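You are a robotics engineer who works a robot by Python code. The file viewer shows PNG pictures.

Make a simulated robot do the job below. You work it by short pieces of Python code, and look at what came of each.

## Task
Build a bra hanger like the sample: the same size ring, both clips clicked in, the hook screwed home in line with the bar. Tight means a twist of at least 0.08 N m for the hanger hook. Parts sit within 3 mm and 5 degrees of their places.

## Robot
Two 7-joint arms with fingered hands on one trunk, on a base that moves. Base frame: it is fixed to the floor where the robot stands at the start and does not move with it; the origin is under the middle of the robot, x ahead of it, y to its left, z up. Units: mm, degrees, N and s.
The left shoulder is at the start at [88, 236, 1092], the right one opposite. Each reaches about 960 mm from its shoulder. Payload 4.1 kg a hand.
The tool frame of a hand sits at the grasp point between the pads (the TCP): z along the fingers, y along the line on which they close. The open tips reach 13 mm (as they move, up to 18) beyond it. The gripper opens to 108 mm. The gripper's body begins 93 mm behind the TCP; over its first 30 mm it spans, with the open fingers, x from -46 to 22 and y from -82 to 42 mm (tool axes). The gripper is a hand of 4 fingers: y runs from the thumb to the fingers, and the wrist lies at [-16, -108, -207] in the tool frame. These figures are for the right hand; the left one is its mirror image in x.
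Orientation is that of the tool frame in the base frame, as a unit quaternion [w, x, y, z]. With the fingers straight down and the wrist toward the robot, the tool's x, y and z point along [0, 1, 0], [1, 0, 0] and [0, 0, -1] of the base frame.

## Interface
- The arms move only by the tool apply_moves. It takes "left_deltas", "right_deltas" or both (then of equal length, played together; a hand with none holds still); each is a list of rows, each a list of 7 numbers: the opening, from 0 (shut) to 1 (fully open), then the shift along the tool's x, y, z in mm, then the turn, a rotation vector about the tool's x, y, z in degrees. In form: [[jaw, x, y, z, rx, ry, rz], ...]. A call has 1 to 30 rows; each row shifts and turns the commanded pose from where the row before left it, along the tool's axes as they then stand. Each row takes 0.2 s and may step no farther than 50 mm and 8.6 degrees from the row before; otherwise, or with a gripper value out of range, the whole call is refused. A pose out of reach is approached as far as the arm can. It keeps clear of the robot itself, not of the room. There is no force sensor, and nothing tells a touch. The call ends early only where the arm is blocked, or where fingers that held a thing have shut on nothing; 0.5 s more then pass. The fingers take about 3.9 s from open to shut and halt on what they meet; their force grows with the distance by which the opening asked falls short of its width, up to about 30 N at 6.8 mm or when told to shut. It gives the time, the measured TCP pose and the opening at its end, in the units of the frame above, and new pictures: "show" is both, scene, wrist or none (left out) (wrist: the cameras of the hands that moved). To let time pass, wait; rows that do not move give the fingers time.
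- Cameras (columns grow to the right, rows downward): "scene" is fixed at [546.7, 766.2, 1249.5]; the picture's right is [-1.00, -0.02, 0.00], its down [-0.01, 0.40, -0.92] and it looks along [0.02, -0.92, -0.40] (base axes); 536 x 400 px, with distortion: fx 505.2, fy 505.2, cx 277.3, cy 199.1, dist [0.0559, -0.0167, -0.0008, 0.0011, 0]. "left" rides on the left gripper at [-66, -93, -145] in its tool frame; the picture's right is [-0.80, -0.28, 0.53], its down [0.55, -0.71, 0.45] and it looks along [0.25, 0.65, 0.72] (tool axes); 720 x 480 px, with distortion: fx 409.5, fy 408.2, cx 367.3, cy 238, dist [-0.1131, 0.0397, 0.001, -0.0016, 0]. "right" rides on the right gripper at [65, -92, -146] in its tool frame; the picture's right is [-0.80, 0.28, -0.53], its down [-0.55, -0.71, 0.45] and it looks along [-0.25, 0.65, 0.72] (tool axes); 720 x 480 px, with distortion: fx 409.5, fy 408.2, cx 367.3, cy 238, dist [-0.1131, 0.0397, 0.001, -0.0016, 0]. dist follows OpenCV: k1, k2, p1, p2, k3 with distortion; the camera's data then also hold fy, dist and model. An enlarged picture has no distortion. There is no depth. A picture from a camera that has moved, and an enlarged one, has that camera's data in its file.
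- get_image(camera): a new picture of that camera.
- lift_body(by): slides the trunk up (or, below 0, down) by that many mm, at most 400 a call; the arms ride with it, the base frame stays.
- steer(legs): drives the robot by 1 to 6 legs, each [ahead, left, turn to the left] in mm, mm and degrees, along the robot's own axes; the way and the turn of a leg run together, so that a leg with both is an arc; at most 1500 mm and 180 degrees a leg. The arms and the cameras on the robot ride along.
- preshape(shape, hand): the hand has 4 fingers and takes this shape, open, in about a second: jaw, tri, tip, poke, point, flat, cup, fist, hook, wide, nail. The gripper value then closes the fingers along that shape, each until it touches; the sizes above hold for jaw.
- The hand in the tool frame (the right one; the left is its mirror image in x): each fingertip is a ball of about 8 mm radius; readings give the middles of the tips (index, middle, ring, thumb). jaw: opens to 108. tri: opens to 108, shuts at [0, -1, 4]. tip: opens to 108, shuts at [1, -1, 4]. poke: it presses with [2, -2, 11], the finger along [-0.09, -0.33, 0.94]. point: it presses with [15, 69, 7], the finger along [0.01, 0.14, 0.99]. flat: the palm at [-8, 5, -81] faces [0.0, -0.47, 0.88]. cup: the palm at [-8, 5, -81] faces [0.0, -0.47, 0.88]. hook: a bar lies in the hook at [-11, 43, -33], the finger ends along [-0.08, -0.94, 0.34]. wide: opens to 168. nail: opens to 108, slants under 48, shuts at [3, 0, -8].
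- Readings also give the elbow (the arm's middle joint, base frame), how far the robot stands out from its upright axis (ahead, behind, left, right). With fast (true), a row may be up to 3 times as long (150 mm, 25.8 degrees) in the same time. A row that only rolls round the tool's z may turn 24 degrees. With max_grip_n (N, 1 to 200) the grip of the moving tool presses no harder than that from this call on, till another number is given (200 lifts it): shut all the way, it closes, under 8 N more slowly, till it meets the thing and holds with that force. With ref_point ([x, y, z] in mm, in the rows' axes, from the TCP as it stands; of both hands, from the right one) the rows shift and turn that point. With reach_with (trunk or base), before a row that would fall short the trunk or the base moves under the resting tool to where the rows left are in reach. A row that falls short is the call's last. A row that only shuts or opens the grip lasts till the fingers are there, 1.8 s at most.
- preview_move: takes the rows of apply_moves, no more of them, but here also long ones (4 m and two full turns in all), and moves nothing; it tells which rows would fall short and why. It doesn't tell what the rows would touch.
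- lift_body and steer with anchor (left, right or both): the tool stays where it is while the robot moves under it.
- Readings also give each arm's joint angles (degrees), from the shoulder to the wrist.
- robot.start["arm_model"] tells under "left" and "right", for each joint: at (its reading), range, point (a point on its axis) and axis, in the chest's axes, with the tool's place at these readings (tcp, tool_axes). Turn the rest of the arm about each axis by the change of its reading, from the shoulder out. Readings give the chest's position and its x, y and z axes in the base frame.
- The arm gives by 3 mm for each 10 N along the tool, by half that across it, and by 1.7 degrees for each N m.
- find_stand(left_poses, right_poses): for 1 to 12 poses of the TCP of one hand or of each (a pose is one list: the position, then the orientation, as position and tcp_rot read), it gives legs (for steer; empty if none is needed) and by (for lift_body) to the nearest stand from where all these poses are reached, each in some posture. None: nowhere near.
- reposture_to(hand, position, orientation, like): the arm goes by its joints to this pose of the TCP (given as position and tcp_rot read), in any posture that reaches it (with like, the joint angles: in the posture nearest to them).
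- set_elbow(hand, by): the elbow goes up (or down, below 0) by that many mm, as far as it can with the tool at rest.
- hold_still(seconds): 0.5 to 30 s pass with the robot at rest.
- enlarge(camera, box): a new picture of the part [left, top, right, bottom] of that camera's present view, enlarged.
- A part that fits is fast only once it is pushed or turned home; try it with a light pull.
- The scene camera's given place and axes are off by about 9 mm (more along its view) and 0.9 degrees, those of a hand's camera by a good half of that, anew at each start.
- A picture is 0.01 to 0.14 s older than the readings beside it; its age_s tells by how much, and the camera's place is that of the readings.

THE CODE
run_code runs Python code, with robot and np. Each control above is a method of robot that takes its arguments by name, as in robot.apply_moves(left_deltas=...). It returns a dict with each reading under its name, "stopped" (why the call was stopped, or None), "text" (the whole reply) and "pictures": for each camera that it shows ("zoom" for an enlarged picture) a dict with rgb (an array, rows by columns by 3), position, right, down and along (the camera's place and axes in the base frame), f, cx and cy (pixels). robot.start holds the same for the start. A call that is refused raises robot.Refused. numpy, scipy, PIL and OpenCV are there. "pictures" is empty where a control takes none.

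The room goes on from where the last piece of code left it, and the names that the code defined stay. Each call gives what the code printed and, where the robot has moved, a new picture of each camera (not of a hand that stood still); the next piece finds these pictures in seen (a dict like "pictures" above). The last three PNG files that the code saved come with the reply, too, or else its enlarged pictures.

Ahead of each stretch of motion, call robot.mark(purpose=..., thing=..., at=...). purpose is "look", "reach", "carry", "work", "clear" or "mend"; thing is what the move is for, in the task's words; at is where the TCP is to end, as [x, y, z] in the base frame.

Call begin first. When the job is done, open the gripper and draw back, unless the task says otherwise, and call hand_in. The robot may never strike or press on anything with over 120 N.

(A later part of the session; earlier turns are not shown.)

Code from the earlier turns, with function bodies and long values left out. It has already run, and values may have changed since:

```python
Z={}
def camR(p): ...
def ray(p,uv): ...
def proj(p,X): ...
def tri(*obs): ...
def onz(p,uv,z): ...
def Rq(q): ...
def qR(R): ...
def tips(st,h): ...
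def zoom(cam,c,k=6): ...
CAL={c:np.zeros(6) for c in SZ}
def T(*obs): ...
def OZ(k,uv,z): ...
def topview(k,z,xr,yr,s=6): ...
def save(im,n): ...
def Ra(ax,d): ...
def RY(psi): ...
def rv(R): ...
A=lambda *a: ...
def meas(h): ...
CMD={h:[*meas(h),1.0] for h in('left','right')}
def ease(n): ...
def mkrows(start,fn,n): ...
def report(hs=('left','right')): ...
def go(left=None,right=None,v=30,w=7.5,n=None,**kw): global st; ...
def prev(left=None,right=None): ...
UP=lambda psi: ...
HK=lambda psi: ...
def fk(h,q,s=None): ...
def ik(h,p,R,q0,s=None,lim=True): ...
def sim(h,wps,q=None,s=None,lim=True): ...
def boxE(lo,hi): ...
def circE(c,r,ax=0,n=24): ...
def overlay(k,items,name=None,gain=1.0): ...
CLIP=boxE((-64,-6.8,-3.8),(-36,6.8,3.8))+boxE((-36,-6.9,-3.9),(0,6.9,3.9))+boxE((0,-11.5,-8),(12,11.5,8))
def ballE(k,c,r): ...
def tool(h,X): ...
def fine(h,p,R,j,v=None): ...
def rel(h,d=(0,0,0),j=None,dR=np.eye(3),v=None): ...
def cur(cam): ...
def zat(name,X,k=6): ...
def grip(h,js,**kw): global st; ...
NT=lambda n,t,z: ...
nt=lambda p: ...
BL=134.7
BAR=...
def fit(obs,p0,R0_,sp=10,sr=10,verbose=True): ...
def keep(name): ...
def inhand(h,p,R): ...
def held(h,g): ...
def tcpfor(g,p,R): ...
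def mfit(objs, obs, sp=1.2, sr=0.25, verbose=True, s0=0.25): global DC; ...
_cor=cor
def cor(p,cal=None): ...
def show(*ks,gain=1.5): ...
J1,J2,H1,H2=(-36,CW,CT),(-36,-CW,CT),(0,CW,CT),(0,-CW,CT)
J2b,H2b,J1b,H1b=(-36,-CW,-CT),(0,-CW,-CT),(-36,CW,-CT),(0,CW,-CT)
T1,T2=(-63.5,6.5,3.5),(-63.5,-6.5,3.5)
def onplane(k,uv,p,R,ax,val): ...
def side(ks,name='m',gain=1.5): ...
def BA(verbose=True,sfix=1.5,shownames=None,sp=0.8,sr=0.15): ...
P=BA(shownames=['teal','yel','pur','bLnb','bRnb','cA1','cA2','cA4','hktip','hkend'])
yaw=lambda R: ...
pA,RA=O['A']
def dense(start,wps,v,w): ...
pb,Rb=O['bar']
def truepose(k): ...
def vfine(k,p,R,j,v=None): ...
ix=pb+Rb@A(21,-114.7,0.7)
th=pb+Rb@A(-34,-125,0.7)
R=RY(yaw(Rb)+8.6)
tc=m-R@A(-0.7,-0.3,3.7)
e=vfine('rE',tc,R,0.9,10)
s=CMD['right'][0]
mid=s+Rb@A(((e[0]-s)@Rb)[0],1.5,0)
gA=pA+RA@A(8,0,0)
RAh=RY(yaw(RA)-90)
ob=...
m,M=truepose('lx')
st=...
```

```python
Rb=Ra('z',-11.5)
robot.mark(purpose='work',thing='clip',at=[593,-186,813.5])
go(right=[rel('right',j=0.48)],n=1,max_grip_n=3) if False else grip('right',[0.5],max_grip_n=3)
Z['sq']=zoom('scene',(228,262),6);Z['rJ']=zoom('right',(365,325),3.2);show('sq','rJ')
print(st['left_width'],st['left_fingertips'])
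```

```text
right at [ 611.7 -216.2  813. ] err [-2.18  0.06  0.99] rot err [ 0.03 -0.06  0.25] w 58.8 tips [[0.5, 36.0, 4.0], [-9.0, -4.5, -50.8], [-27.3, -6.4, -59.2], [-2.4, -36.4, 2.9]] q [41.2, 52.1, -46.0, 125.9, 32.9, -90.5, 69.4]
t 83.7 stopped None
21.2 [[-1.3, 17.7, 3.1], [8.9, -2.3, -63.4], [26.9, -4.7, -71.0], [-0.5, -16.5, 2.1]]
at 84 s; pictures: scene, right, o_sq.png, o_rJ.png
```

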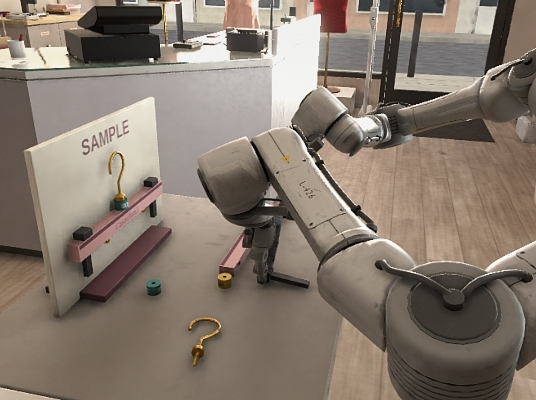

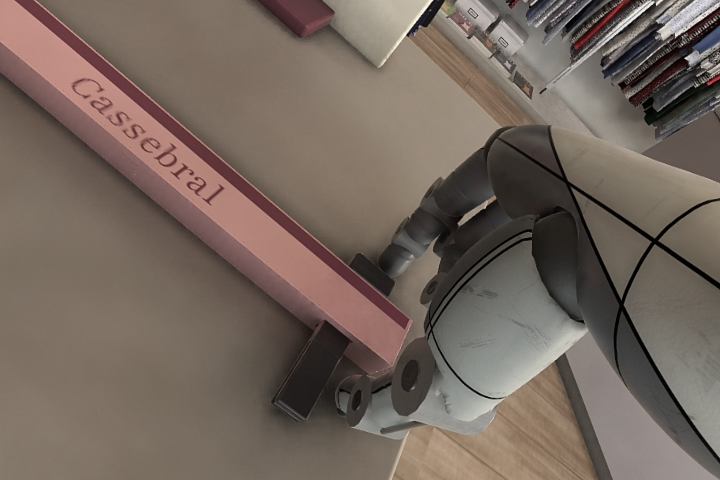

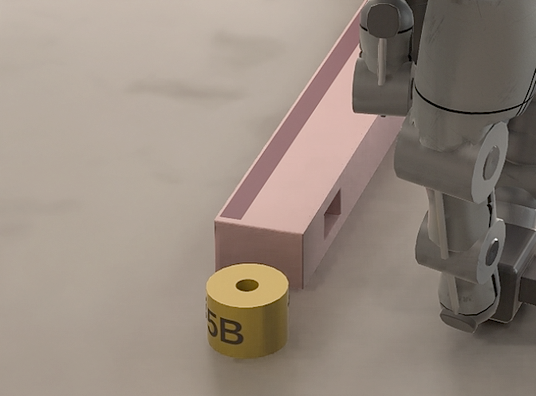

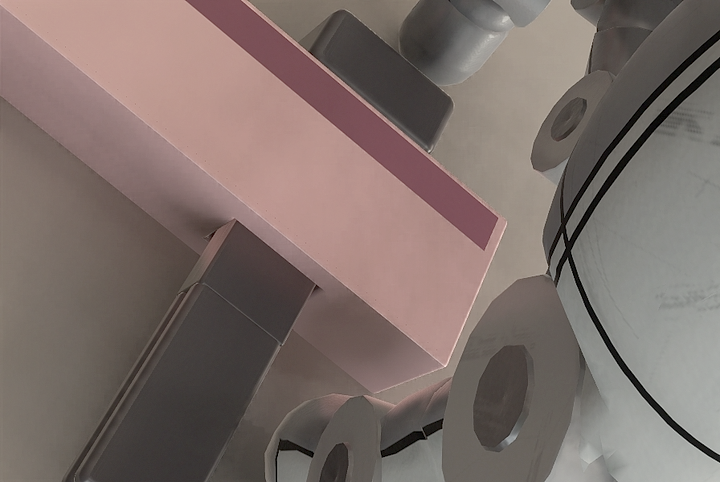

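```python
ob=[('bar','rJ',(507,219),(0,-BL,9)),('bar','rJ',(447,366),(-26,-BL,9)),('bar','rJ',(373,393),(-26,-BL,-9)),('bar','rJ',(243,0),(0,-BL,9),(0,0,9)),('bar','rJ',(0,97),(-26,-BL,-9),(-26,0,-9)),
('bar','sq',(214,220),(0,BL,9)),('bar','sq',(303,235),(-26,BL,9)),('bar','sq',(304,290),(-26,BL,-9)),(None,'sq',(246.5,285),P['yel'])]
O=mfit({'bar':(pb,Ra('z',-11.3),A(10,10,.3),A(.2,.2,10))},ob);pb,Rb=O['bar']
ix=pb+Rb@A(8,-86,0.5);th=pb+Rb@A(-72,-106.5,0.5);m=(ix+th)/2
R=RY(yaw(Rb)+11.3);tc=m-R@A(-1.5,-0.3,3.4);tc[2]=813.5;print(tc)
e=vfine('rJ',tc+Rb@A(1.5,0,0),R,0.9,10);s=CMD['right'][0];mid=s+Rb@A(((e[0]-s)@Rb)[0],0,0)
go(right=[(mid,CMD['right'][1],0.9),e,(e[0]-Rb@A(1.5,0,0),e[1],0.68)])
grip('right',[0.0],max_grip_n=3)
Z['rK']=zoom('right',(385,320),2.6);Z['lA']=zoom('left',(265,115),6);show('rK','lA')
```

```text
bar p [644.46 -99.44 809.14] nt [651.87  17.05 809.14] ypr [-11.04  -0.06   0.02] sd [0.66 0.85 0.29 0.17 0.19 0.27]
right [ 0.35 -0.44 -0.9   0.04  0.06  0.02]
scene [ 0.11 -0.07  0.02  0.    0.01 -0.  ]
res [ 0.04 -0.01 -0.16 -0.03  0.06  0.1  -0.27  0.16 -0.05  0.24  0.07 -0.26 -0.03  0.    0.03  0.  ]
[ 594.92 -186.28  813.5 ]
right at [ 595.9 -185.1  813.8] err [-1.21  1.33  2.47] rot err [ 0.1  -0.05 -0.12] w 70.8 tips [[0.0, 42.1, 4.1], [-10.4, -4.0, -57.4], [-26.9, -7.2, -66.3], [-4.0, -41.2, 2.9]] q [42.2, 49.9, -48.5, 128.5, 31.8, -92.2, 70.4]
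t 89.7 stopped None
right at [ 596.  -185.1  813.8] err [-1.11  1.33  2.47] rot err [ 0.1  -0.05 -0.12] w 65.4 tips [[-0.1, 39.4, 4.1], [-10.4, -4.0, -57.4], [-26.9, -6.8, -65.3], [-2.9, -40.2, 2.8]] q [42.2, 49.9, -48.5, 128.4, 31.8, -92.2, 70.4]
t 90.4 stopped None
at 91 s; pictures: scene, right, o_rK.png, o_lA.png
```

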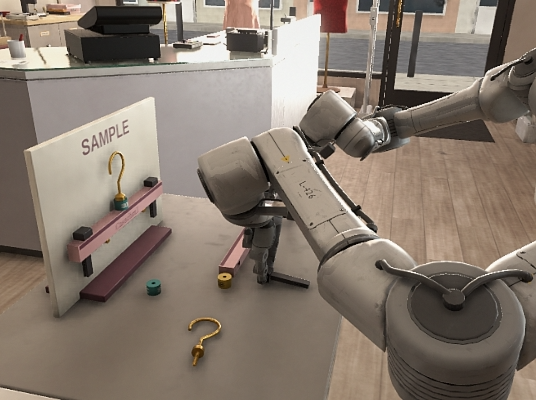

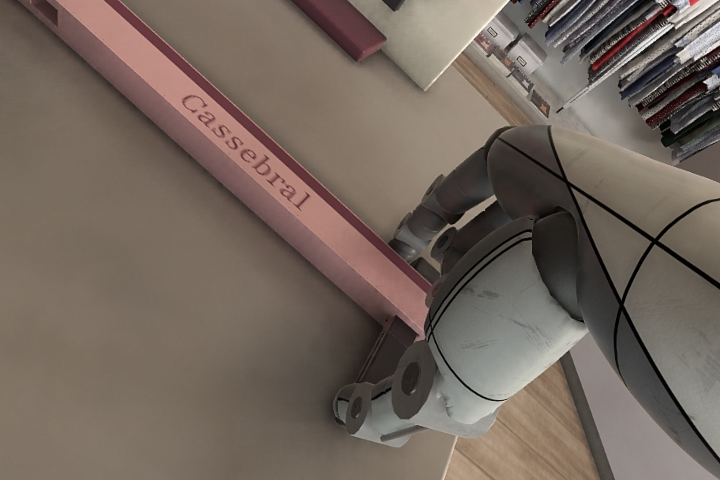

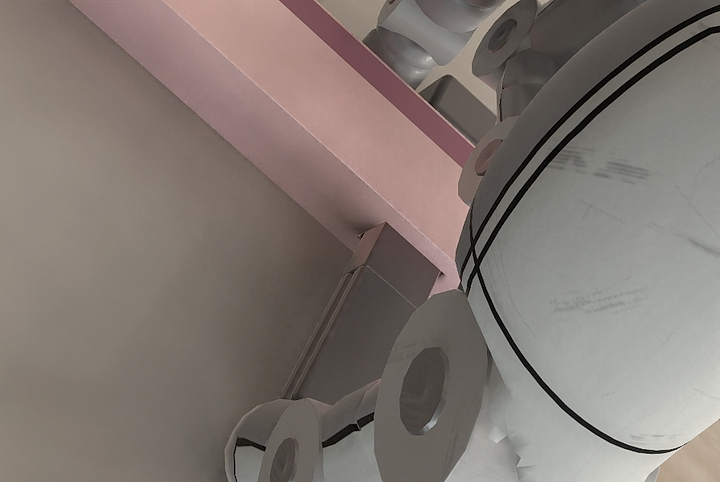

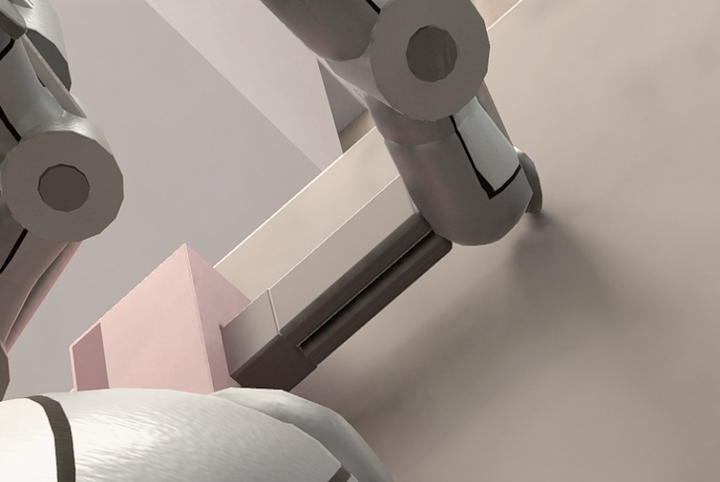

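```python
grip('right',[0.74],max_grip_n=200)
gclipL=inhand('left',pA,RA)
tcR=pb+Rb@A(-13,-43,0);tcR[2]=813
pL,RL=tcpfor(gclipL,pb+Rb@A(70,108,26),Rb)
robot.mark(purpose='carry',thing='clip',at=[float(x) for x in tcpfor(gclipL,pb+Rb@A(0,108,0),Rb)[0]])
go(right=[rel('right',(0,0,24),v=12),(tcR+A(0,0,30),RY(yaw(Rb)),0.9)],left=[rel('left',(4,0,26),v=10),fine('left',pL,RL,0)],v=26)
robot.mark(purpose='reach',thing='bar',at=[float(x) for x in tcR])
st=robot.preshape(shape='jaw',hand='right');CMD['right'][2]=1.0;report()
```

```text
right at [ 595.6 -187.   811.5] err [-1.51 -0.57  0.17] rot err [ 0.18  0.03 -0.12] w 81.5 tips [[0.1, 50.5, 3.9], [-9.6, -4.1, -51.8], [-26.7, -8.6, -59.6], [-5.3, -47.1, 3.7]] q [42.2, 49.9, -48.5, 128.4, 31.9, -92.2, 70.4]
t 92.1 stopped None
STOPPED time_s: 92.8
left_position: [593.6, 37.9, 819.1]
left_tcp_rot: [0.0, 0.995, -0.104, -0.003]
left_width: 21.2
left_shape: tip
left_fingertips: [[-1.3, 17.7, 3.1], [8.9, -2.3, -63.4], [26.9, -4.7, -71.0], [-0.5, -16.5, 2.1]]
left_joint angles: [61.7, 41.1, -51.8, 102.6, 96.5, -72.5, -36.1]
left_elbow: [415.5, 406.4, 986.0]
right_position: [596.3, -186.7, 815.6]
right_tcp_rot: [-0.002, 0.708, 0.707, 0.0]
right_width: 81.3
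right_shape: tip
right_fingertips: [[0.1, 49.2, 3.4], [-9.6, -4.1, -51.8], [-26.7, -8.6, -59.6], [-6.1, -50.1, 2.1]]
right_joint angles: [42.5, 50.1, -48.1, 128.6, 32.4, -92.5, 70.4]
right_elbow: [325.8, -486.0, 919.5]
left joints allow a turn about the tool's z of: [150.0, -180.0]
right joints allow a turn about the tool's z of: [90.0, -250.0]
trunk travel left (down, up): [-589.0, 351.0]
robot x, y, heading: [-5.8, 0.4, -0.3]
stands out: [685.0, 289.0, 483.0, 564.0]
chest position: [4.3, -1.3, 1081.8]
chest axes: [[1.0, 0.0, -0.0043], [0.0, 1.0, 0.0004], [0.0043, -0.0004, 1.0]]
stopped in row 2 (right hand): the held thing left the tool; the commanded pose is now the measured one
left at [590.4  39.7 821.1] err [-3.2  1.8  2. ] rot err [-0.25 -0.2  -0.24] w 21.2 tips [[-1.3, 17.7, 3.1], [8.9, -2.3, -63.4], [26.9, -4.7, -71.0], [-0.5, -16.5, 2.1]] q [61.7, 41.0, -51.9, 102.3, 96.5, -72.5, -36.3]
right at [ 595.4 -185.2  826.6] err [-0.9  1.5 11. ] rot err [-0.33 -1.3  -0.08] w 95.9 tips [[9.2, 61.6, 4.2], [-11.7, 39.8, 2.5], [-28.9, 57.3, 0.9], [-7.0, -61.5, 2.1]] q [43.0, 50.2, -47.9, 129.2, 31.9, -93.1, 70.5]
t 93.7 stopped None
at 94 s; pictures: scene, right, left
```

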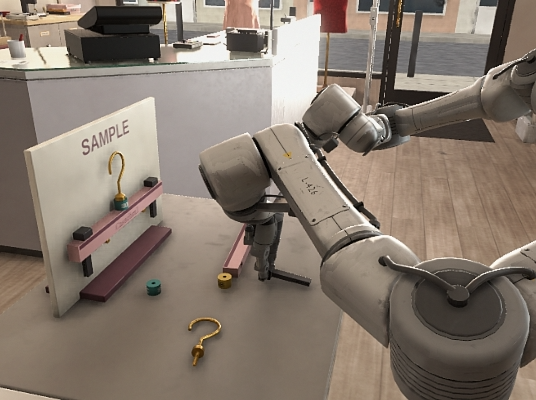

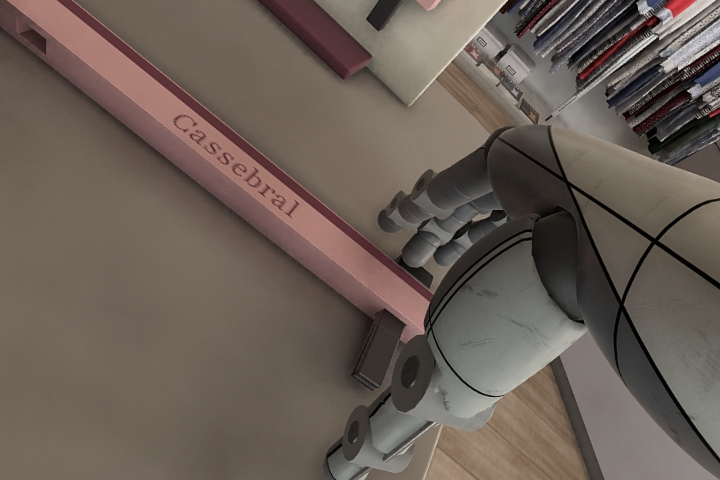

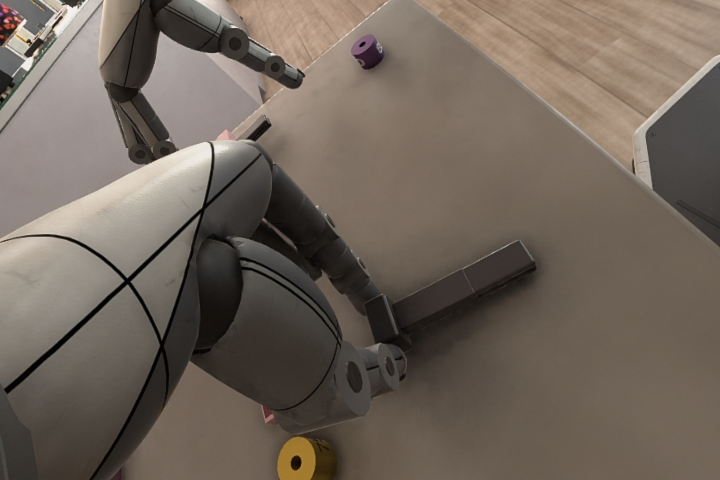

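```python
class Halt(Exception): pass
_go=go
def go(*a,**k):
    if not _go(*a,**k): raise Halt('stopped')
robot.mark(purpose='mend',thing='clip',at=[596,-187,850])
go(right=[rel('right',(0,0,34),j=0.9,v=12)],left=[rel('left',(4,0,22),v=10)])
Z['rL']=zoom('right',(385,340),2.6);Z['sr']=zoom('scene',(228,262),6);Z['lB']=zoom('left',(265,150),6);show('rL','sr','lB')
```

```text
left at [598.6  37.  839.7] err [ 1.  -0.9 -1.4] rot err [-0. -0.  0.] w 21.2 tips [[-1.3, 17.7, 3.1], [8.9, -2.3, -63.4], [26.9, -4.7, -71.0], [-0.5, -16.5, 2.1]] q [63.5, 41.2, -50.7, 102.2, 98.0, -73.9, -35.4]
right at [ 596.1 -188.   849.1] err [-0.2 -1.3 -0.5] rot err [-0.08  0.08  0.08] w 98.4 tips [[8.6, 55.4, 5.0], [-9.9, 56.1, 3.6], [-26.8, 56.9, 0.1], [-6.6, -53.3, 4.6]] q [45.3, 50.8, -45.4, 130.2, 36.9, -95.8, 70.4]
t 95.5 stopped None
at 95 s; pictures: scene, right, left, o_rL.png, o_sr.png, o_lB.png
```

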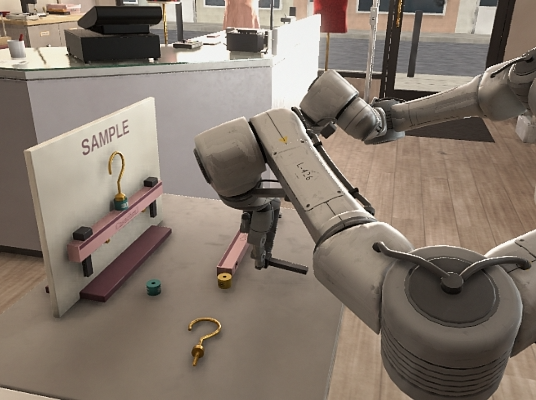

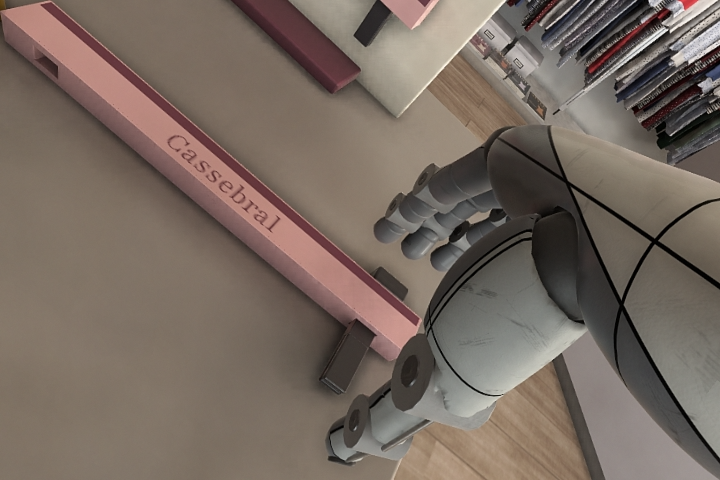

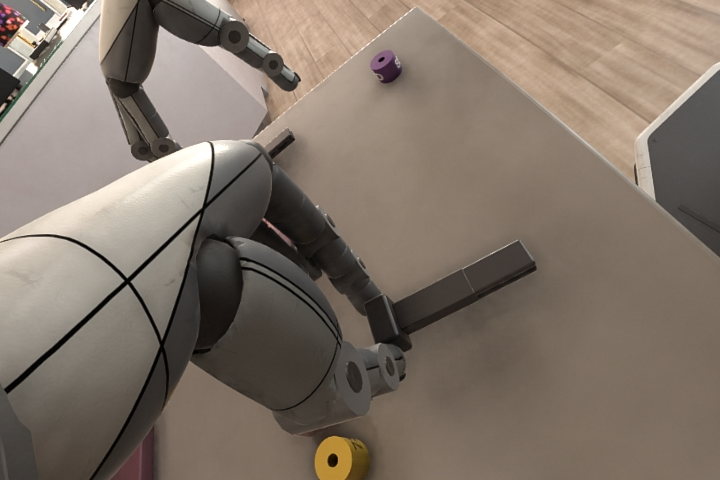

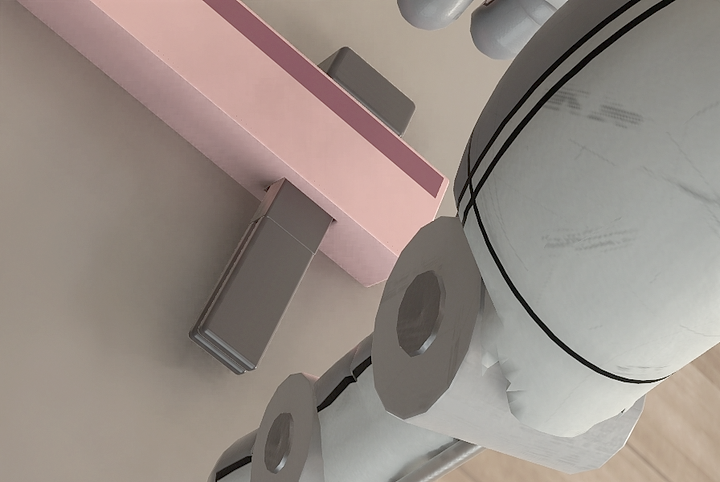

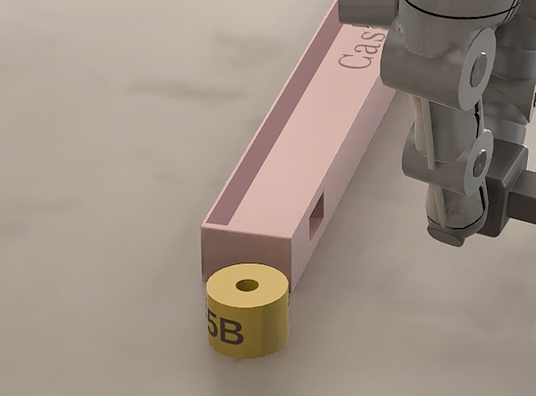

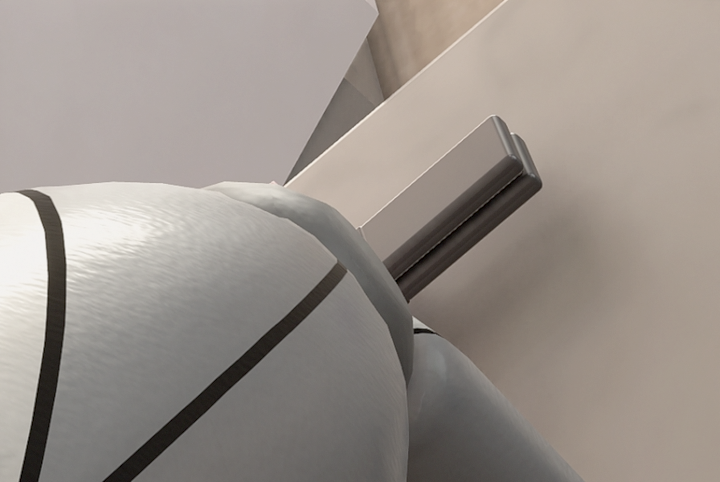

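```python
Z['rM']=zoom('right',(372,330),5);Z['rN']=zoom('right',(50,40),6);show('rM','rN')
```

```text
at 95 s; pictures: o_rM.png, o_rN.png
```

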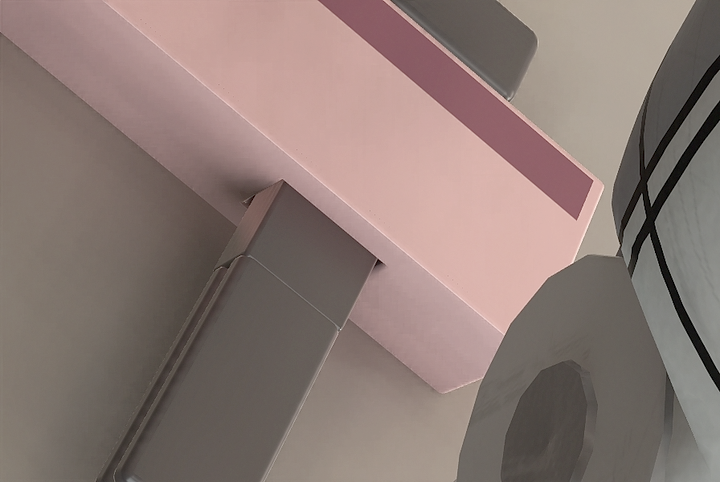

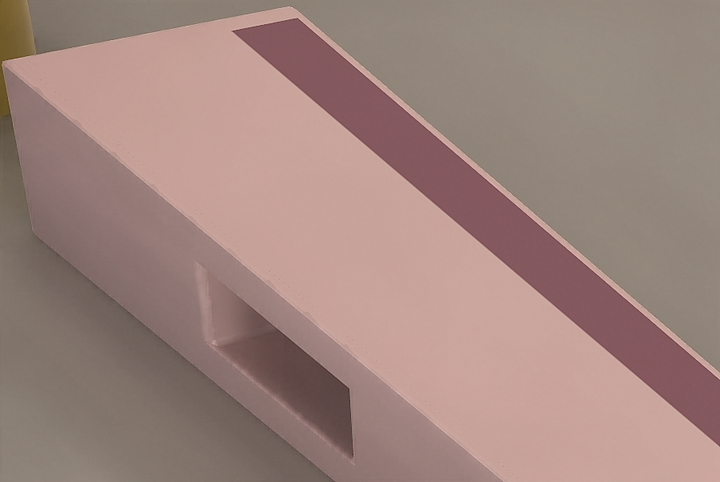

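```python
ob=[('bar','rM',(604,184),(0,-BL,9)),('bar','rM',(441,395),(-26,-BL,-9)),('bar','rM',(392,0),(0,-BL,9),(0,0,9)),('bar','rM',(0,32),(-26,-BL,-9),(-26,0,-9)),('bar','rM',(106,0),(-26,-BL,9),(-26,0,9)),('bar','rM',(503,335),(-26,-BL,9),(-26,0,9)),
('bar','rN',(292,5),(0,BL,9)),('bar','rN',(0,62),(-26,BL,9)),('bar','rN',(33,233),(-26,BL,-9)),
('bar','sr',(200,226),(0,BL,9)),('bar','sr',(290,238),(-26,BL,9)),('bar','sr',(292,293),(-26,BL,-9)),(None,'sr',(246.5,285),P['yel'])]
O=mfit({'bar':(pb,Ra('z',-11.3),A(10,10,.3),A(.2,.2,10))},ob);pb,Rb=O['bar']
print([onplane('rM',uv,pb,Rb,2,3.9) for uv in[(244,255),(340,329),(282,179),(378,259)]])
```

```text
bar p [653.55 -97.25 809.11] nt [660.42  20.82 809.11] ypr [-8.6  -0.02  0.02] sd [0.65 0.85 0.28 0.17 0.18 0.27]
right [ 0.66  0.38 -1.03 -0.07  0.01 -0.05]
scene [ 0.1  -0.05  0.01  0.    0.   -0.  ]
res [ 0.11 -0.02 -0.01 -0.02  0.1   0.02  0.17 -0.17  0.07  0.04  0.03 -0.09 -0.1   0.01 -0.05  0.06  0.18 -0.17 -0.16  0.13  0.05 -0.04]
[array([ -36.17, -100.9 ,    3.9 ]), array([ -35.71, -114.55,    3.9 ]), array([ -25.6 , -100.46,    3.9 ]), array([ -25.62, -114.88,    3.9 ])]
at 95 s; pictures: none, as the robot has not moved
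```

```python
tcR=pb+Rb@A(-13.3,-43,0);tcR[2]=812.8
pL,RL=tcpfor(gclipL,pb+Rb@A(70,108,22),Rb)
robot.mark(purpose='reach',thing='bar',at=[float(x) for x in tcR])
e=vfine('rM',tcR,RY(yaw(Rb)),0.38,9)
go(right=[(e[0]+A(0,0,24),e[1],0.44),e],left=[fine('left',pL,RL,0)])
Z['rO']=zoom('right',(365,305),3);Z['lC']=zoom('left',(490,320),2.2);Z['ss']=zoom('scene',(228,250),4);show('rO','lC','ss')
```

```text
left at [747.9  -4.1 836.7] err [-0.1  -0.91 -1.07] rot err [-0.06 -0.24 -0.16] w 21.2 tips [[-1.3, 17.7, 3.1], [8.9, -2.3, -63.4], [26.9, -4.7, -71.0], [-0.5, -16.5, 2.1]] q [79.3, 18.2, -49.2, 44.6, 100.3, -83.3, -59.7]
right at [ 634.8 -134.8  812.3] err [-0.28  1.05 -0.12] rot err [0.12 0.07 0.08] w 42.5 tips [[8.1, 27.9, 4.2], [-9.8, 27.8, 4.2], [-27.2, 28.8, -0.3], [-2.3, -30.3, 3.5]] q [49.4, 40.4, -53.0, 119.2, 28.9, -98.5, 78.5]
t 100.3 stopped None
at 100 s; pictures: scene, right, left, o_rO.png, o_lC.png, o_ss.png
```

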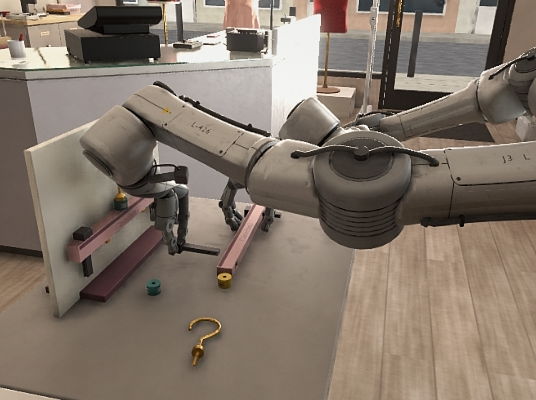

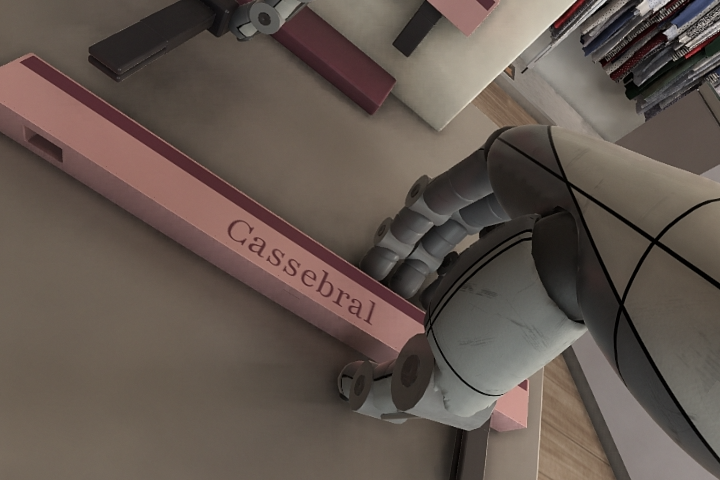

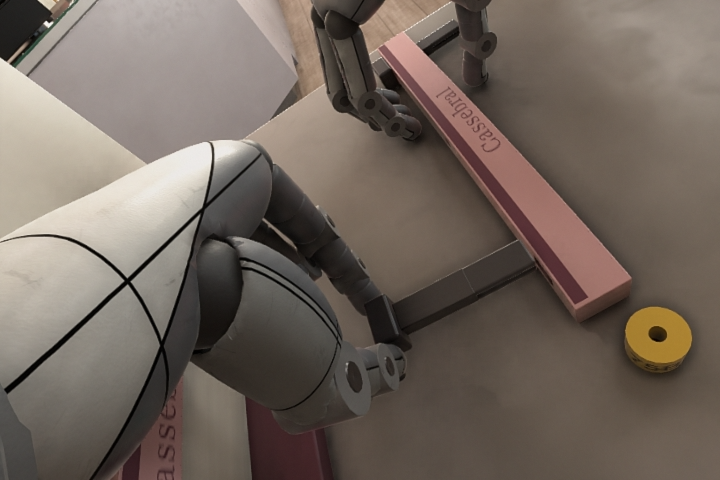

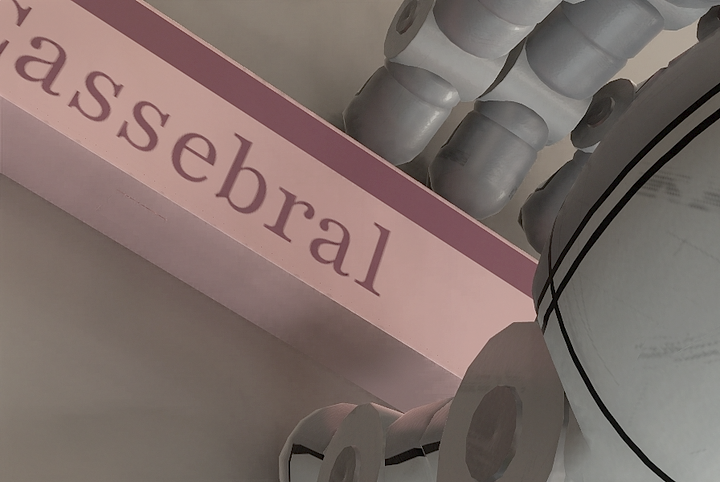

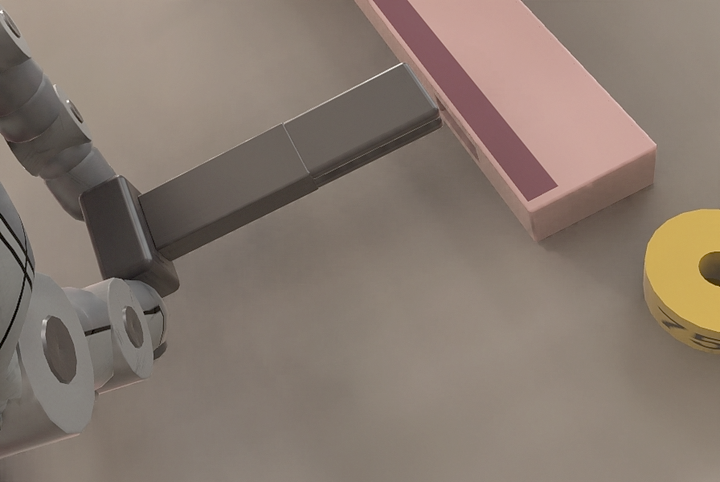

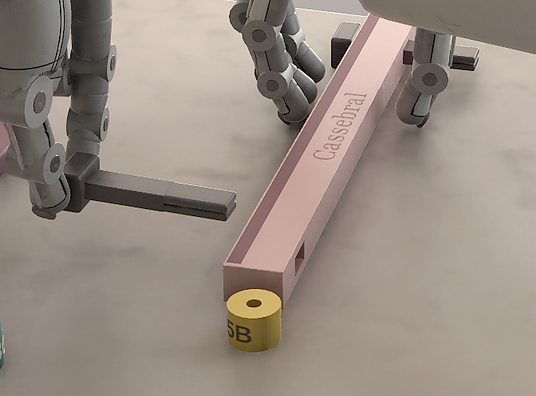

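```python
grip('right',[0.32,0.26,0.0])
Z['rP']=zoom('right',(110,85),3);Z['lD']=zoom('left',(520,285),2.4);Z['st2']=zoom('scene',(210,258),6);Z['lE']=zoom('left',(425,75),4);show('rP','lD','st2')
```

```text
right at [ 634.8 -134.9  811.8] err [-0.28  0.95 -0.62] rot err [0.12 0.07 0.08] w 26.1 tips [[8.9, 20.0, 4.7], [-9.8, 20.9, 2.6], [-26.6, 21.3, -0.5], [-0.5, -15.4, 1.7]] q [49.4, 40.4, -53.1, 119.2, 28.8, -98.5, 78.5]
t 101.6 stopped None
at 102 s; pictures: scene, right, o_rP.png, o_lD.png, o_st2.png
```

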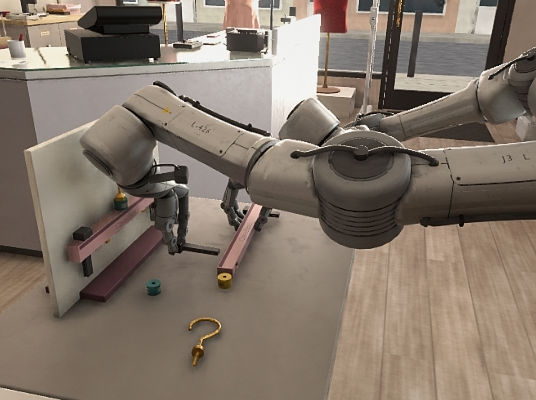

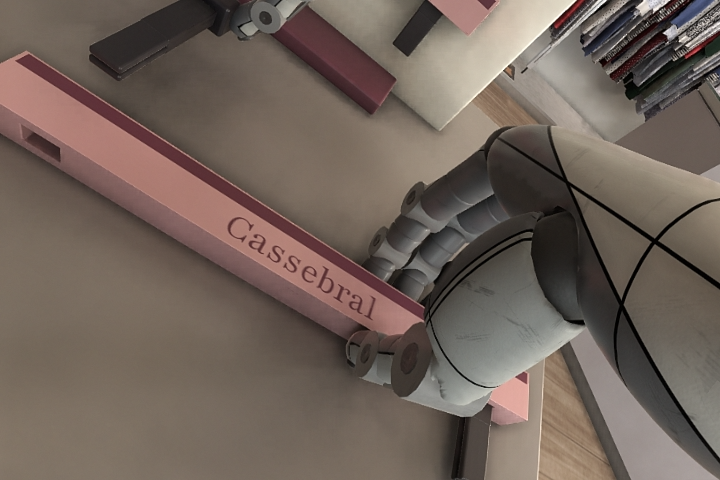

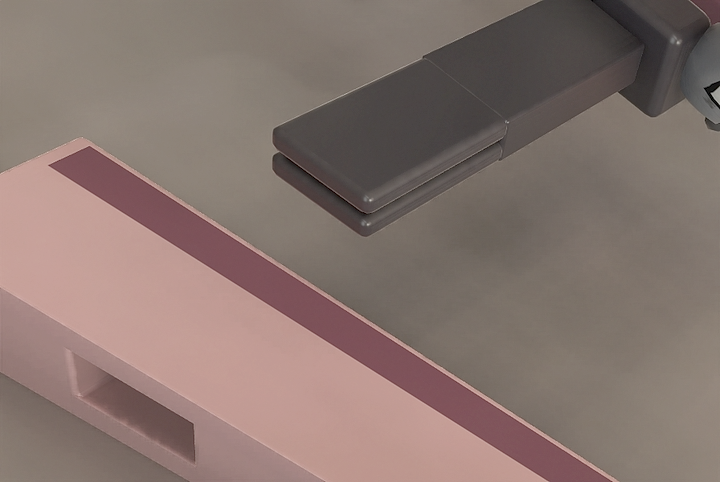

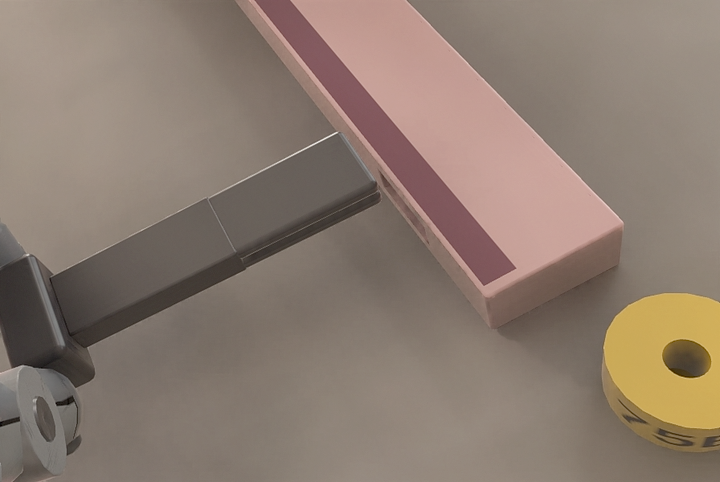

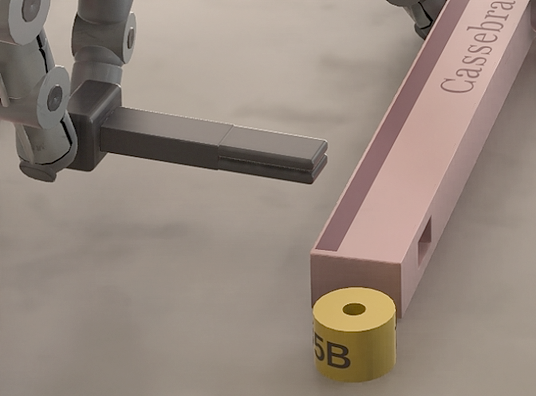

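```python
keep('rQ')
ob=[('bar','lD',(485,293),(0,BL,9)),('bar','lD',(625,222),(-26,BL,9)),('bar','lD',(618,265),(-26,BL,-9)),('bar','lD',(493,330),(0,BL,-9)),('bar','lD',(434,0),(-26,BL,9),(-26,0,9)),('bar','lD',(237,0),(0,BL,-9),(0,0,-9)),
('bar','rP',(82,136),(0,BL,9)),('bar','rP',(619,481),(0,BL,9),(0,0,9)),('bar','rP',(196,465),(-26,100.3,-4.6)),('bar','rP',(193,423),(-26,100.3,4.6)),('bar','rQ',(528,420),(-26,-BL,9)),
('bar','st2',(310,251),(0,BL,9)),('bar','st2',(401,263),(-26,BL,9)),('bar','st2',(402,319),(-26,BL,-9)),(None,'st2',(354.5,309),P['yel']),(None,'lD',(687,358.5),P['yel']),
('clip','lD',(238,256),J1),('clip','lD',(208,198),J2),('clip','lD',(50,276),H2),('clip','lD',(71,336),H1),('clip','lD',(340,130),T2),('clip','lD',(378,183),T1),
('clip','rP',(422,57),J1),('clip','rP',(508,122),J2),('clip','rP',(502,160),J2b),('clip','rP',(645,44),H2),('clip','rP',(272,131),T1),('clip','rP',(367,200),T2),
('clip','st2',(218,147),J1),('clip','st2',(235,125),J2),('clip','st2',(313,162),T1),('clip','st2',(327,141),T2),('clip','st2',(102,126),H1)]
pc,Rc=held('left',gclipL)
O=mfit({'bar':(pb,Rb,A(10,10,1),A(.5,2,10)),'clip':(pc,Rc,10,10)},ob);pb,Rb=O['bar'];pc,Rc=O['clip']
print('tip in bar',(pc+Rc@A(-64,0,0)-pb)@Rb,'head',(pc-pb)@Rb,rv(Rb.T@Rc))
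def objmove(h,p0,R0_,p1,R1,j=None,v=None):
    D=R1@R0_.T;m=meas(h)[0];o=[CMD[h][0]+(p1+D@(m-p0)-m),D@CMD[h][1],CMD[h][2] if j is None else j]
    return o+[v] if v else o
```

```text
bar p [654.29 -96.11 810.43] nt [660.94  22.08 810.43] ypr [-7.88 -1.45 -0.25] sd [0.44 0.26 0.47 0.2  0.39 0.16]
clip p [736.39  -2.62 832.42] nt [725.06 128.71 832.42] ypr [-10.73  -1.56  -0.22] sd [0.21 0.35 0.36 0.71 0.26 0.23]
left [ 0.67 -1.39 -0.07 -0.36 -0.01  0.19]
right [-0.03 -0.2  -1.74 -0.28  0.13  0.31]
scene [-0.02  0.02 -0.09 -0.   -0.01 -0.01]
res [ 0.35  0.34  0.55  0.12  0.66 -0.44 -0.33 -0.33  2.42 -0.62  0.13 -0.21  0.28  0.16  0.08  0.02  0.08  0.03  0.34  0.22 -0.17  0.33  0.01 -0.15 -0.04 -0.01
 -0.18  0.13  0.    0.06 -0.69  0.18 -0.48 -0.24  0.1  -0.33 -0.22  0.24  0.26 -0.21  0.2  -0.06  0.05 -0.31 -0.13 -0.55  0.36 -0.19 -0.1   0.44  0.02  0.21
 -0.26  0.27 -0.03  0.32 -0.16 -0.29  0.19  0.05 -0.03 -0.74  0.4 ]
tip in bar [  5.12 106.96  20.58] head [ 69.04 103.77  20.7 ] [-0.05 -0.1  -2.85]
at 102 s; pictures: none, as the robot has not moved
```

```python
for k in('lD','lE','rQ'):overlay(k,[(BAR,pb,Rb),(CLIP,pc,Rc)],gain=1.4)
```

```text
at 102 s; pictures: o_lD.png, o_lE.png, o_rQ.png
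```

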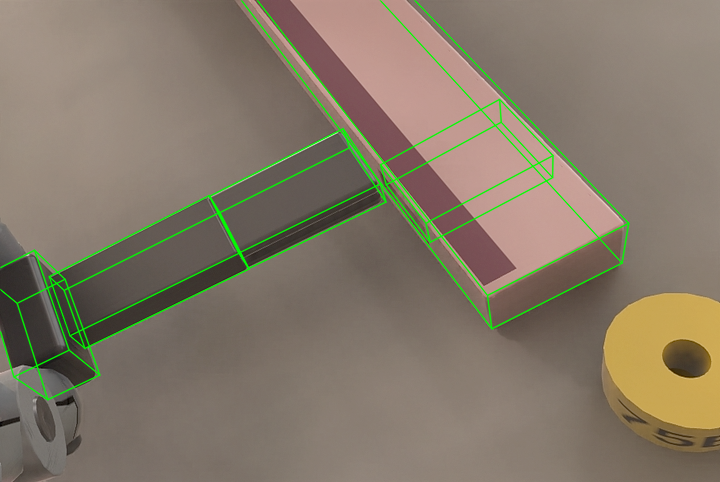

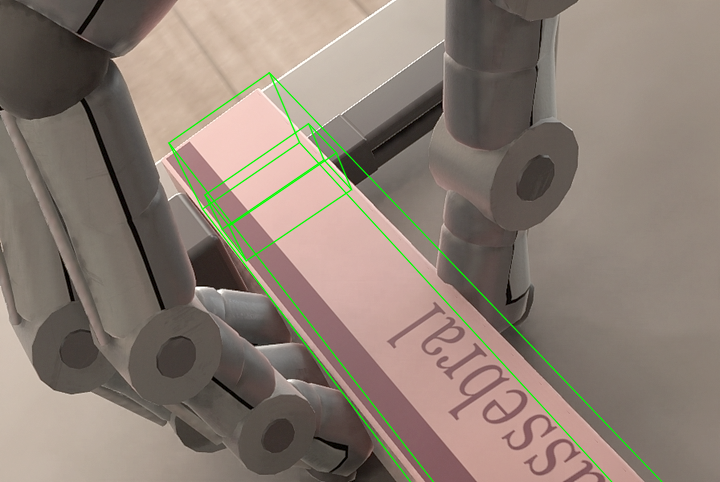

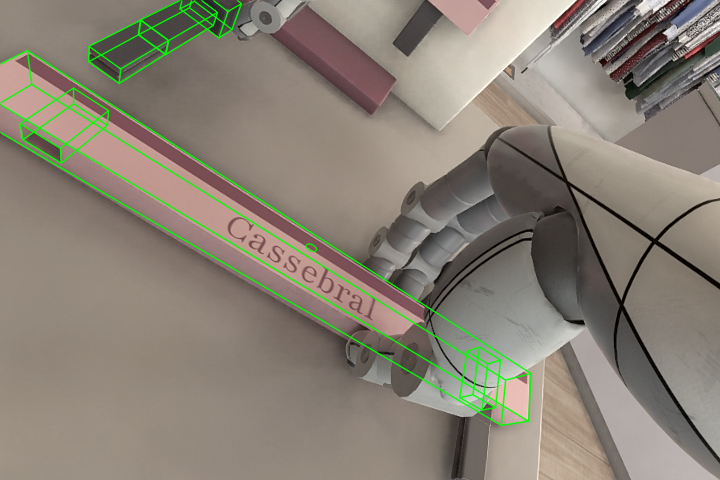

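```python
ob[4]=('bar','lE',(260,88),(-26,-BL,9));ob.append(('bar','lE',(163,162),(0,-BL,9)))
O=mfit({'bar':(A(654,-96,809.2),Ra('z',-8.3),A(10,10,1),A(.5,2,10)),'clip':(pc,Rc,10,10)},ob);pb,Rb=O['bar'];pc,Rc=O['clip']
print('tip in bar',(pc+Rc@A(-64,0,0)-pb)@Rb,'head',(pc-pb)@Rb,rv(Rb.T@Rc))
Rh=Ra('z',yaw(Rb));hole=pb+Rb@A(0,108.05,0)
assert abs(pb[2]-809.3)<1.2
robot.mark(purpose='carry',thing='clip',at=[float(x) for x in tcpfor(gclipL,hole,Rb)[0]])
go(left=[objmove('left',pc,Rc,hole+Rh@A(67,0,0.2),Rh)],v=7)
Z['rR']=zoom('right',(110,85),3);Z['lF']=zoom('left',(535,275),2.4);Z['su']=zoom('scene',(210,262),6);show('rR','lF','su')
```

```text
bar p [655.34 -96.39 809.56] nt [662.02  21.99 809.56] ypr [-7.47 -0.48 -0.08] sd [0.41 0.26 0.41 0.16 0.36 0.14]
clip p [736.38  -2.77 832.57] nt [725.07 128.56 832.57] ypr [-10.62  -1.72  -0.32] sd [0.21 0.35 0.36 0.7  0.27 0.23]
left [ 0.2  -0.9  -0.63 -0.09  0.05  0.23]
right [ 0.18 -0.2  -0.54 -0.07  0.06  0.12]
scene [-0.03 -0.01 -0.1  -0.   -0.   -0.01]
res [ 0.08  0.62 -0.05  0.11  0.41 -0.53 -0.28 -0.11  0.19  0.31  0.33  0.08 -0.12  0.17  0.    0.14  0.02  0.04  0.    0.11  0.02  0.19  0.17 -0.1  -0.03 -0.1
 -0.02 -0.1   0.08  0.01  0.13 -0.65  0.21 -0.37 -0.11  0.25 -0.15 -0.13  0.13  0.37 -0.3   0.23 -0.01  0.01 -0.23 -0.12 -0.46  0.4   0.09 -0.12  0.31  0.01
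  0.11 -0.23  0.34 -0.08  0.35 -0.23 -0.22  0.18  0.1  -0.06 -0.7   0.3  -0.14 -0.29]
tip in bar [  4.49 106.85  21.18] head [ 68.37 103.33  22.56] [-0.31 -1.23 -3.15]
left at [747.4   1.7 813.2] err [-0.24 -0.5  -1.28] rot err [-0.18 -0.1  -0.34] w 21.1 tips [[-1.3, 17.7, 3.1], [8.9, -2.3, -63.4], [26.9, -4.7, -71.0], [-0.5, -16.5, 2.1]] q [77.7, 17.8, -49.4, 43.7, 99.5, -82.1, -58.1]
t 103.1 stopped None
at 103 s; pictures: scene, left, o_rR.png, o_lF.png, o_su.png
```

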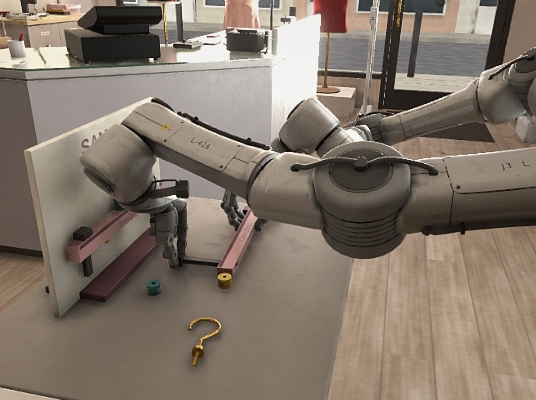

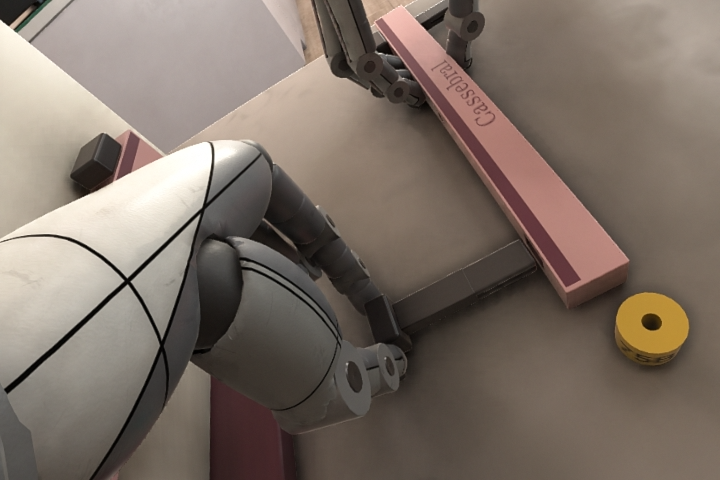

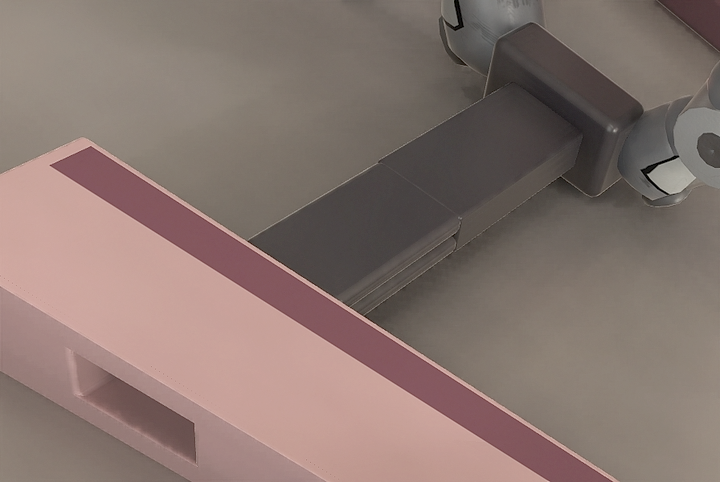

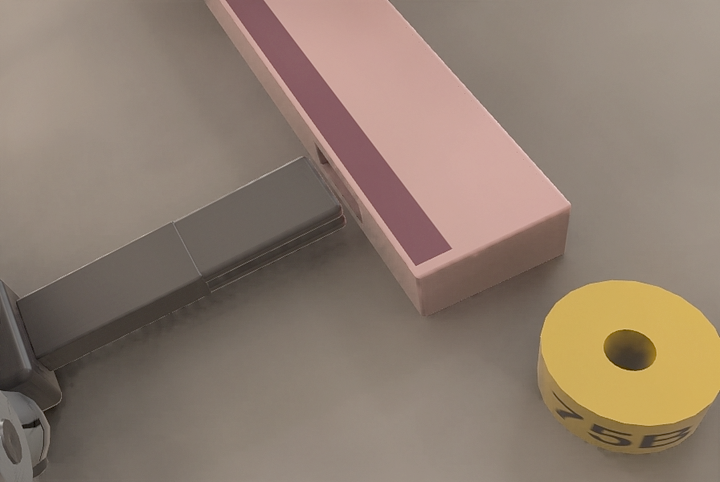

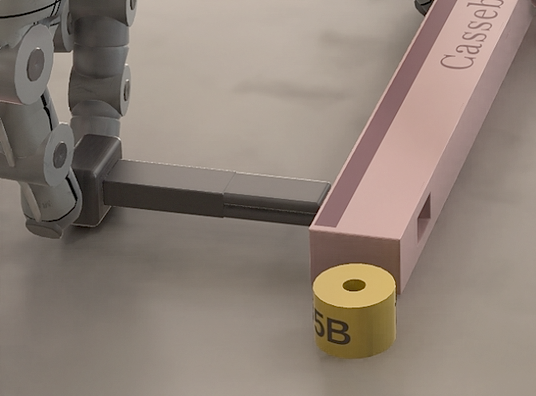

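```python
keep('lG')
ob=[('bar','lF',(416,279),(0,BL,9)),('bar','lF',(571,204),(-26,BL,9)),('bar','lF',(563,253),(-26,BL,-9)),('bar','lF',(423,318),(0,BL,-9)),('bar','lG',(376,22),(0,-BL,9)),('bar','lG',(401,5),(-26,-BL,9)),
('bar','rR',(82,136),(0,BL,9)),('bar','rR',(619,481),(0,BL,9),(0,0,9)),('bar','rR',(197,466),(-26,100.3,-4.6)),('bar','rR',(194,424),(-26,100.3,4.6)),
('bar','su',(309,228),(0,BL,9)),('bar','su',(400,239),(-26,BL,9)),('bar','su',(401,295),(-26,BL,-9)),(None,'su',(354.5,285),P['yel']),(None,'lF',(630,350),P['yel']),
('clip','lF',(203,279),J1),('clip','lF',(173,222),J2),('clip','lF',(15,300),H2),('clip','lF',(36,360),H1),('clip','lF',(305,154),T2),('clip','lF',(343,207),T1),
('clip','rR',(379,161),J1),('clip','rR',(462,219),J2),('clip','rR',(456,252),J2b),('clip','rR',(583,135),H2),('clip','rR',(511,82),H1),
('clip','su',(222,195),J1),('clip','su',(237,172),J2),('clip','su',(317,206),T1),('clip','su',(331,184),T2),('clip','su',(104,179),H1)]
O=mfit({'bar':(pb,Rb,A(10,10,1),A(.5,1,10)),'clip':(hole+Rh@A(67,0,0),Rh,10,10)},ob);pb,Rb=O['bar'];pc,Rc=O['clip']
print('tip in bar',(pc+Rc@A(-64,0,0)-pb)@Rb,'head',(pc-pb)@Rb,rv(Rb.T@Rc))
Z['lH']=zoom('left',(535,255),6);overlay('lH',[(BAR,pb,Rb),(CLIP,pc,Rc)],gain=1.4)
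```

```text
bar p [655.3  -96.31 809.35] nt [661.97  22.06 809.35] ypr [-7.63 -0.11 -0.03] sd [0.42 0.27 0.45 0.17 0.36 0.15]
clip p [735.82   2.94 810.46] nt [723.51 134.08 810.46] ypr [-7.45 -0.03  0.34] sd [0.21 0.36 0.37 0.73 0.28 0.25]
left [ 0.91 -0.51 -0.74 -0.04  0.06  0.11]
right [-0.49  0.09 -0.4   0.08  0.18  0.22]
scene [-0.05 -0.04 -0.06  0.   -0.   -0.01]
res [-0.04 -0.18  0.12  0.23  0.39 -0.1  -0.13 -0.1  -1.17  0.16  1.11 -0.08  0.34  0.06  0.06 -0.12  0.08 -0.03 -0.09 -0.1   0.09  0.03 -0.04 -0.06 -0.01 -0.01
 -0.01  0.07 -0.    0.07 -0.5   0.19 -0.29  0.04  0.25 -0.05 -0.23 -0.05  0.54 -0.51  0.27 -0.14  0.22 -0.3  -0.05 -0.46  0.38  0.15 -0.45  0.51 -0.1   0.44
 -0.13  0.27 -0.19  0.19 -0.09 -0.23 -0.23 -0.54  0.6 ]
tip in bar [  2.62 108.87   1.12] head [ 66.62 109.07   1.03] [0.36 0.08 0.18]
at 103 s; pictures: o_lH.png
```

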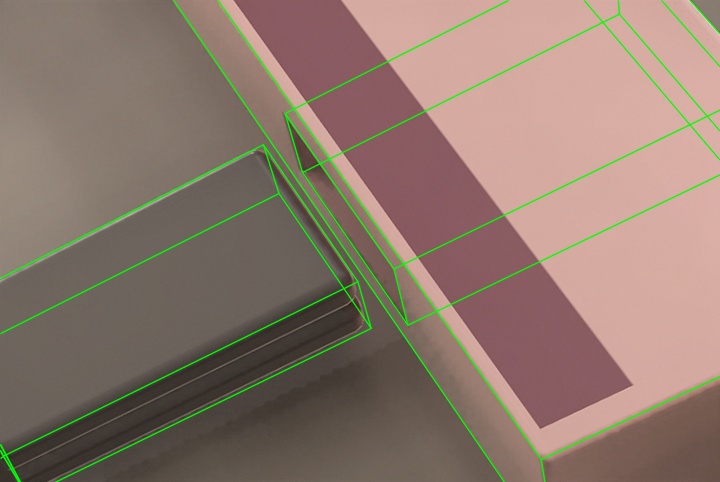

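```python
Rh=Ra('z',yaw(Rb))
go(left=[rel('left',Rh@A(-0.8,-0.8,-0.9)),rel('left',Rh@A(-11,-0.8,-0.9))],v=2.5)
Z['rS']=zoom('right',(110,85),3);Z['lI']=zoom('left',(535,275),2.4)
overlay('rS',[(BAR,pb,Rb)],gain=1.4);show('lI')
```

```text
left at [736.9   2.7 813.7] err [ 0.27 -0.17  0.12] rot err [-0.28 -0.09  0.01] w 21.1 tips [[-1.3, 17.7, 3.1], [8.9, -2.3, -63.4], [26.9, -4.7, -71.0], [-0.5, -16.5, 2.1]] q [75.9, 20.8, -51.6, 51.2, 100.7, -80.0, -53.9]
t 104.8 stopped None
at 105 s; pictures: scene, left, o_rS.png, o_lI.png
```

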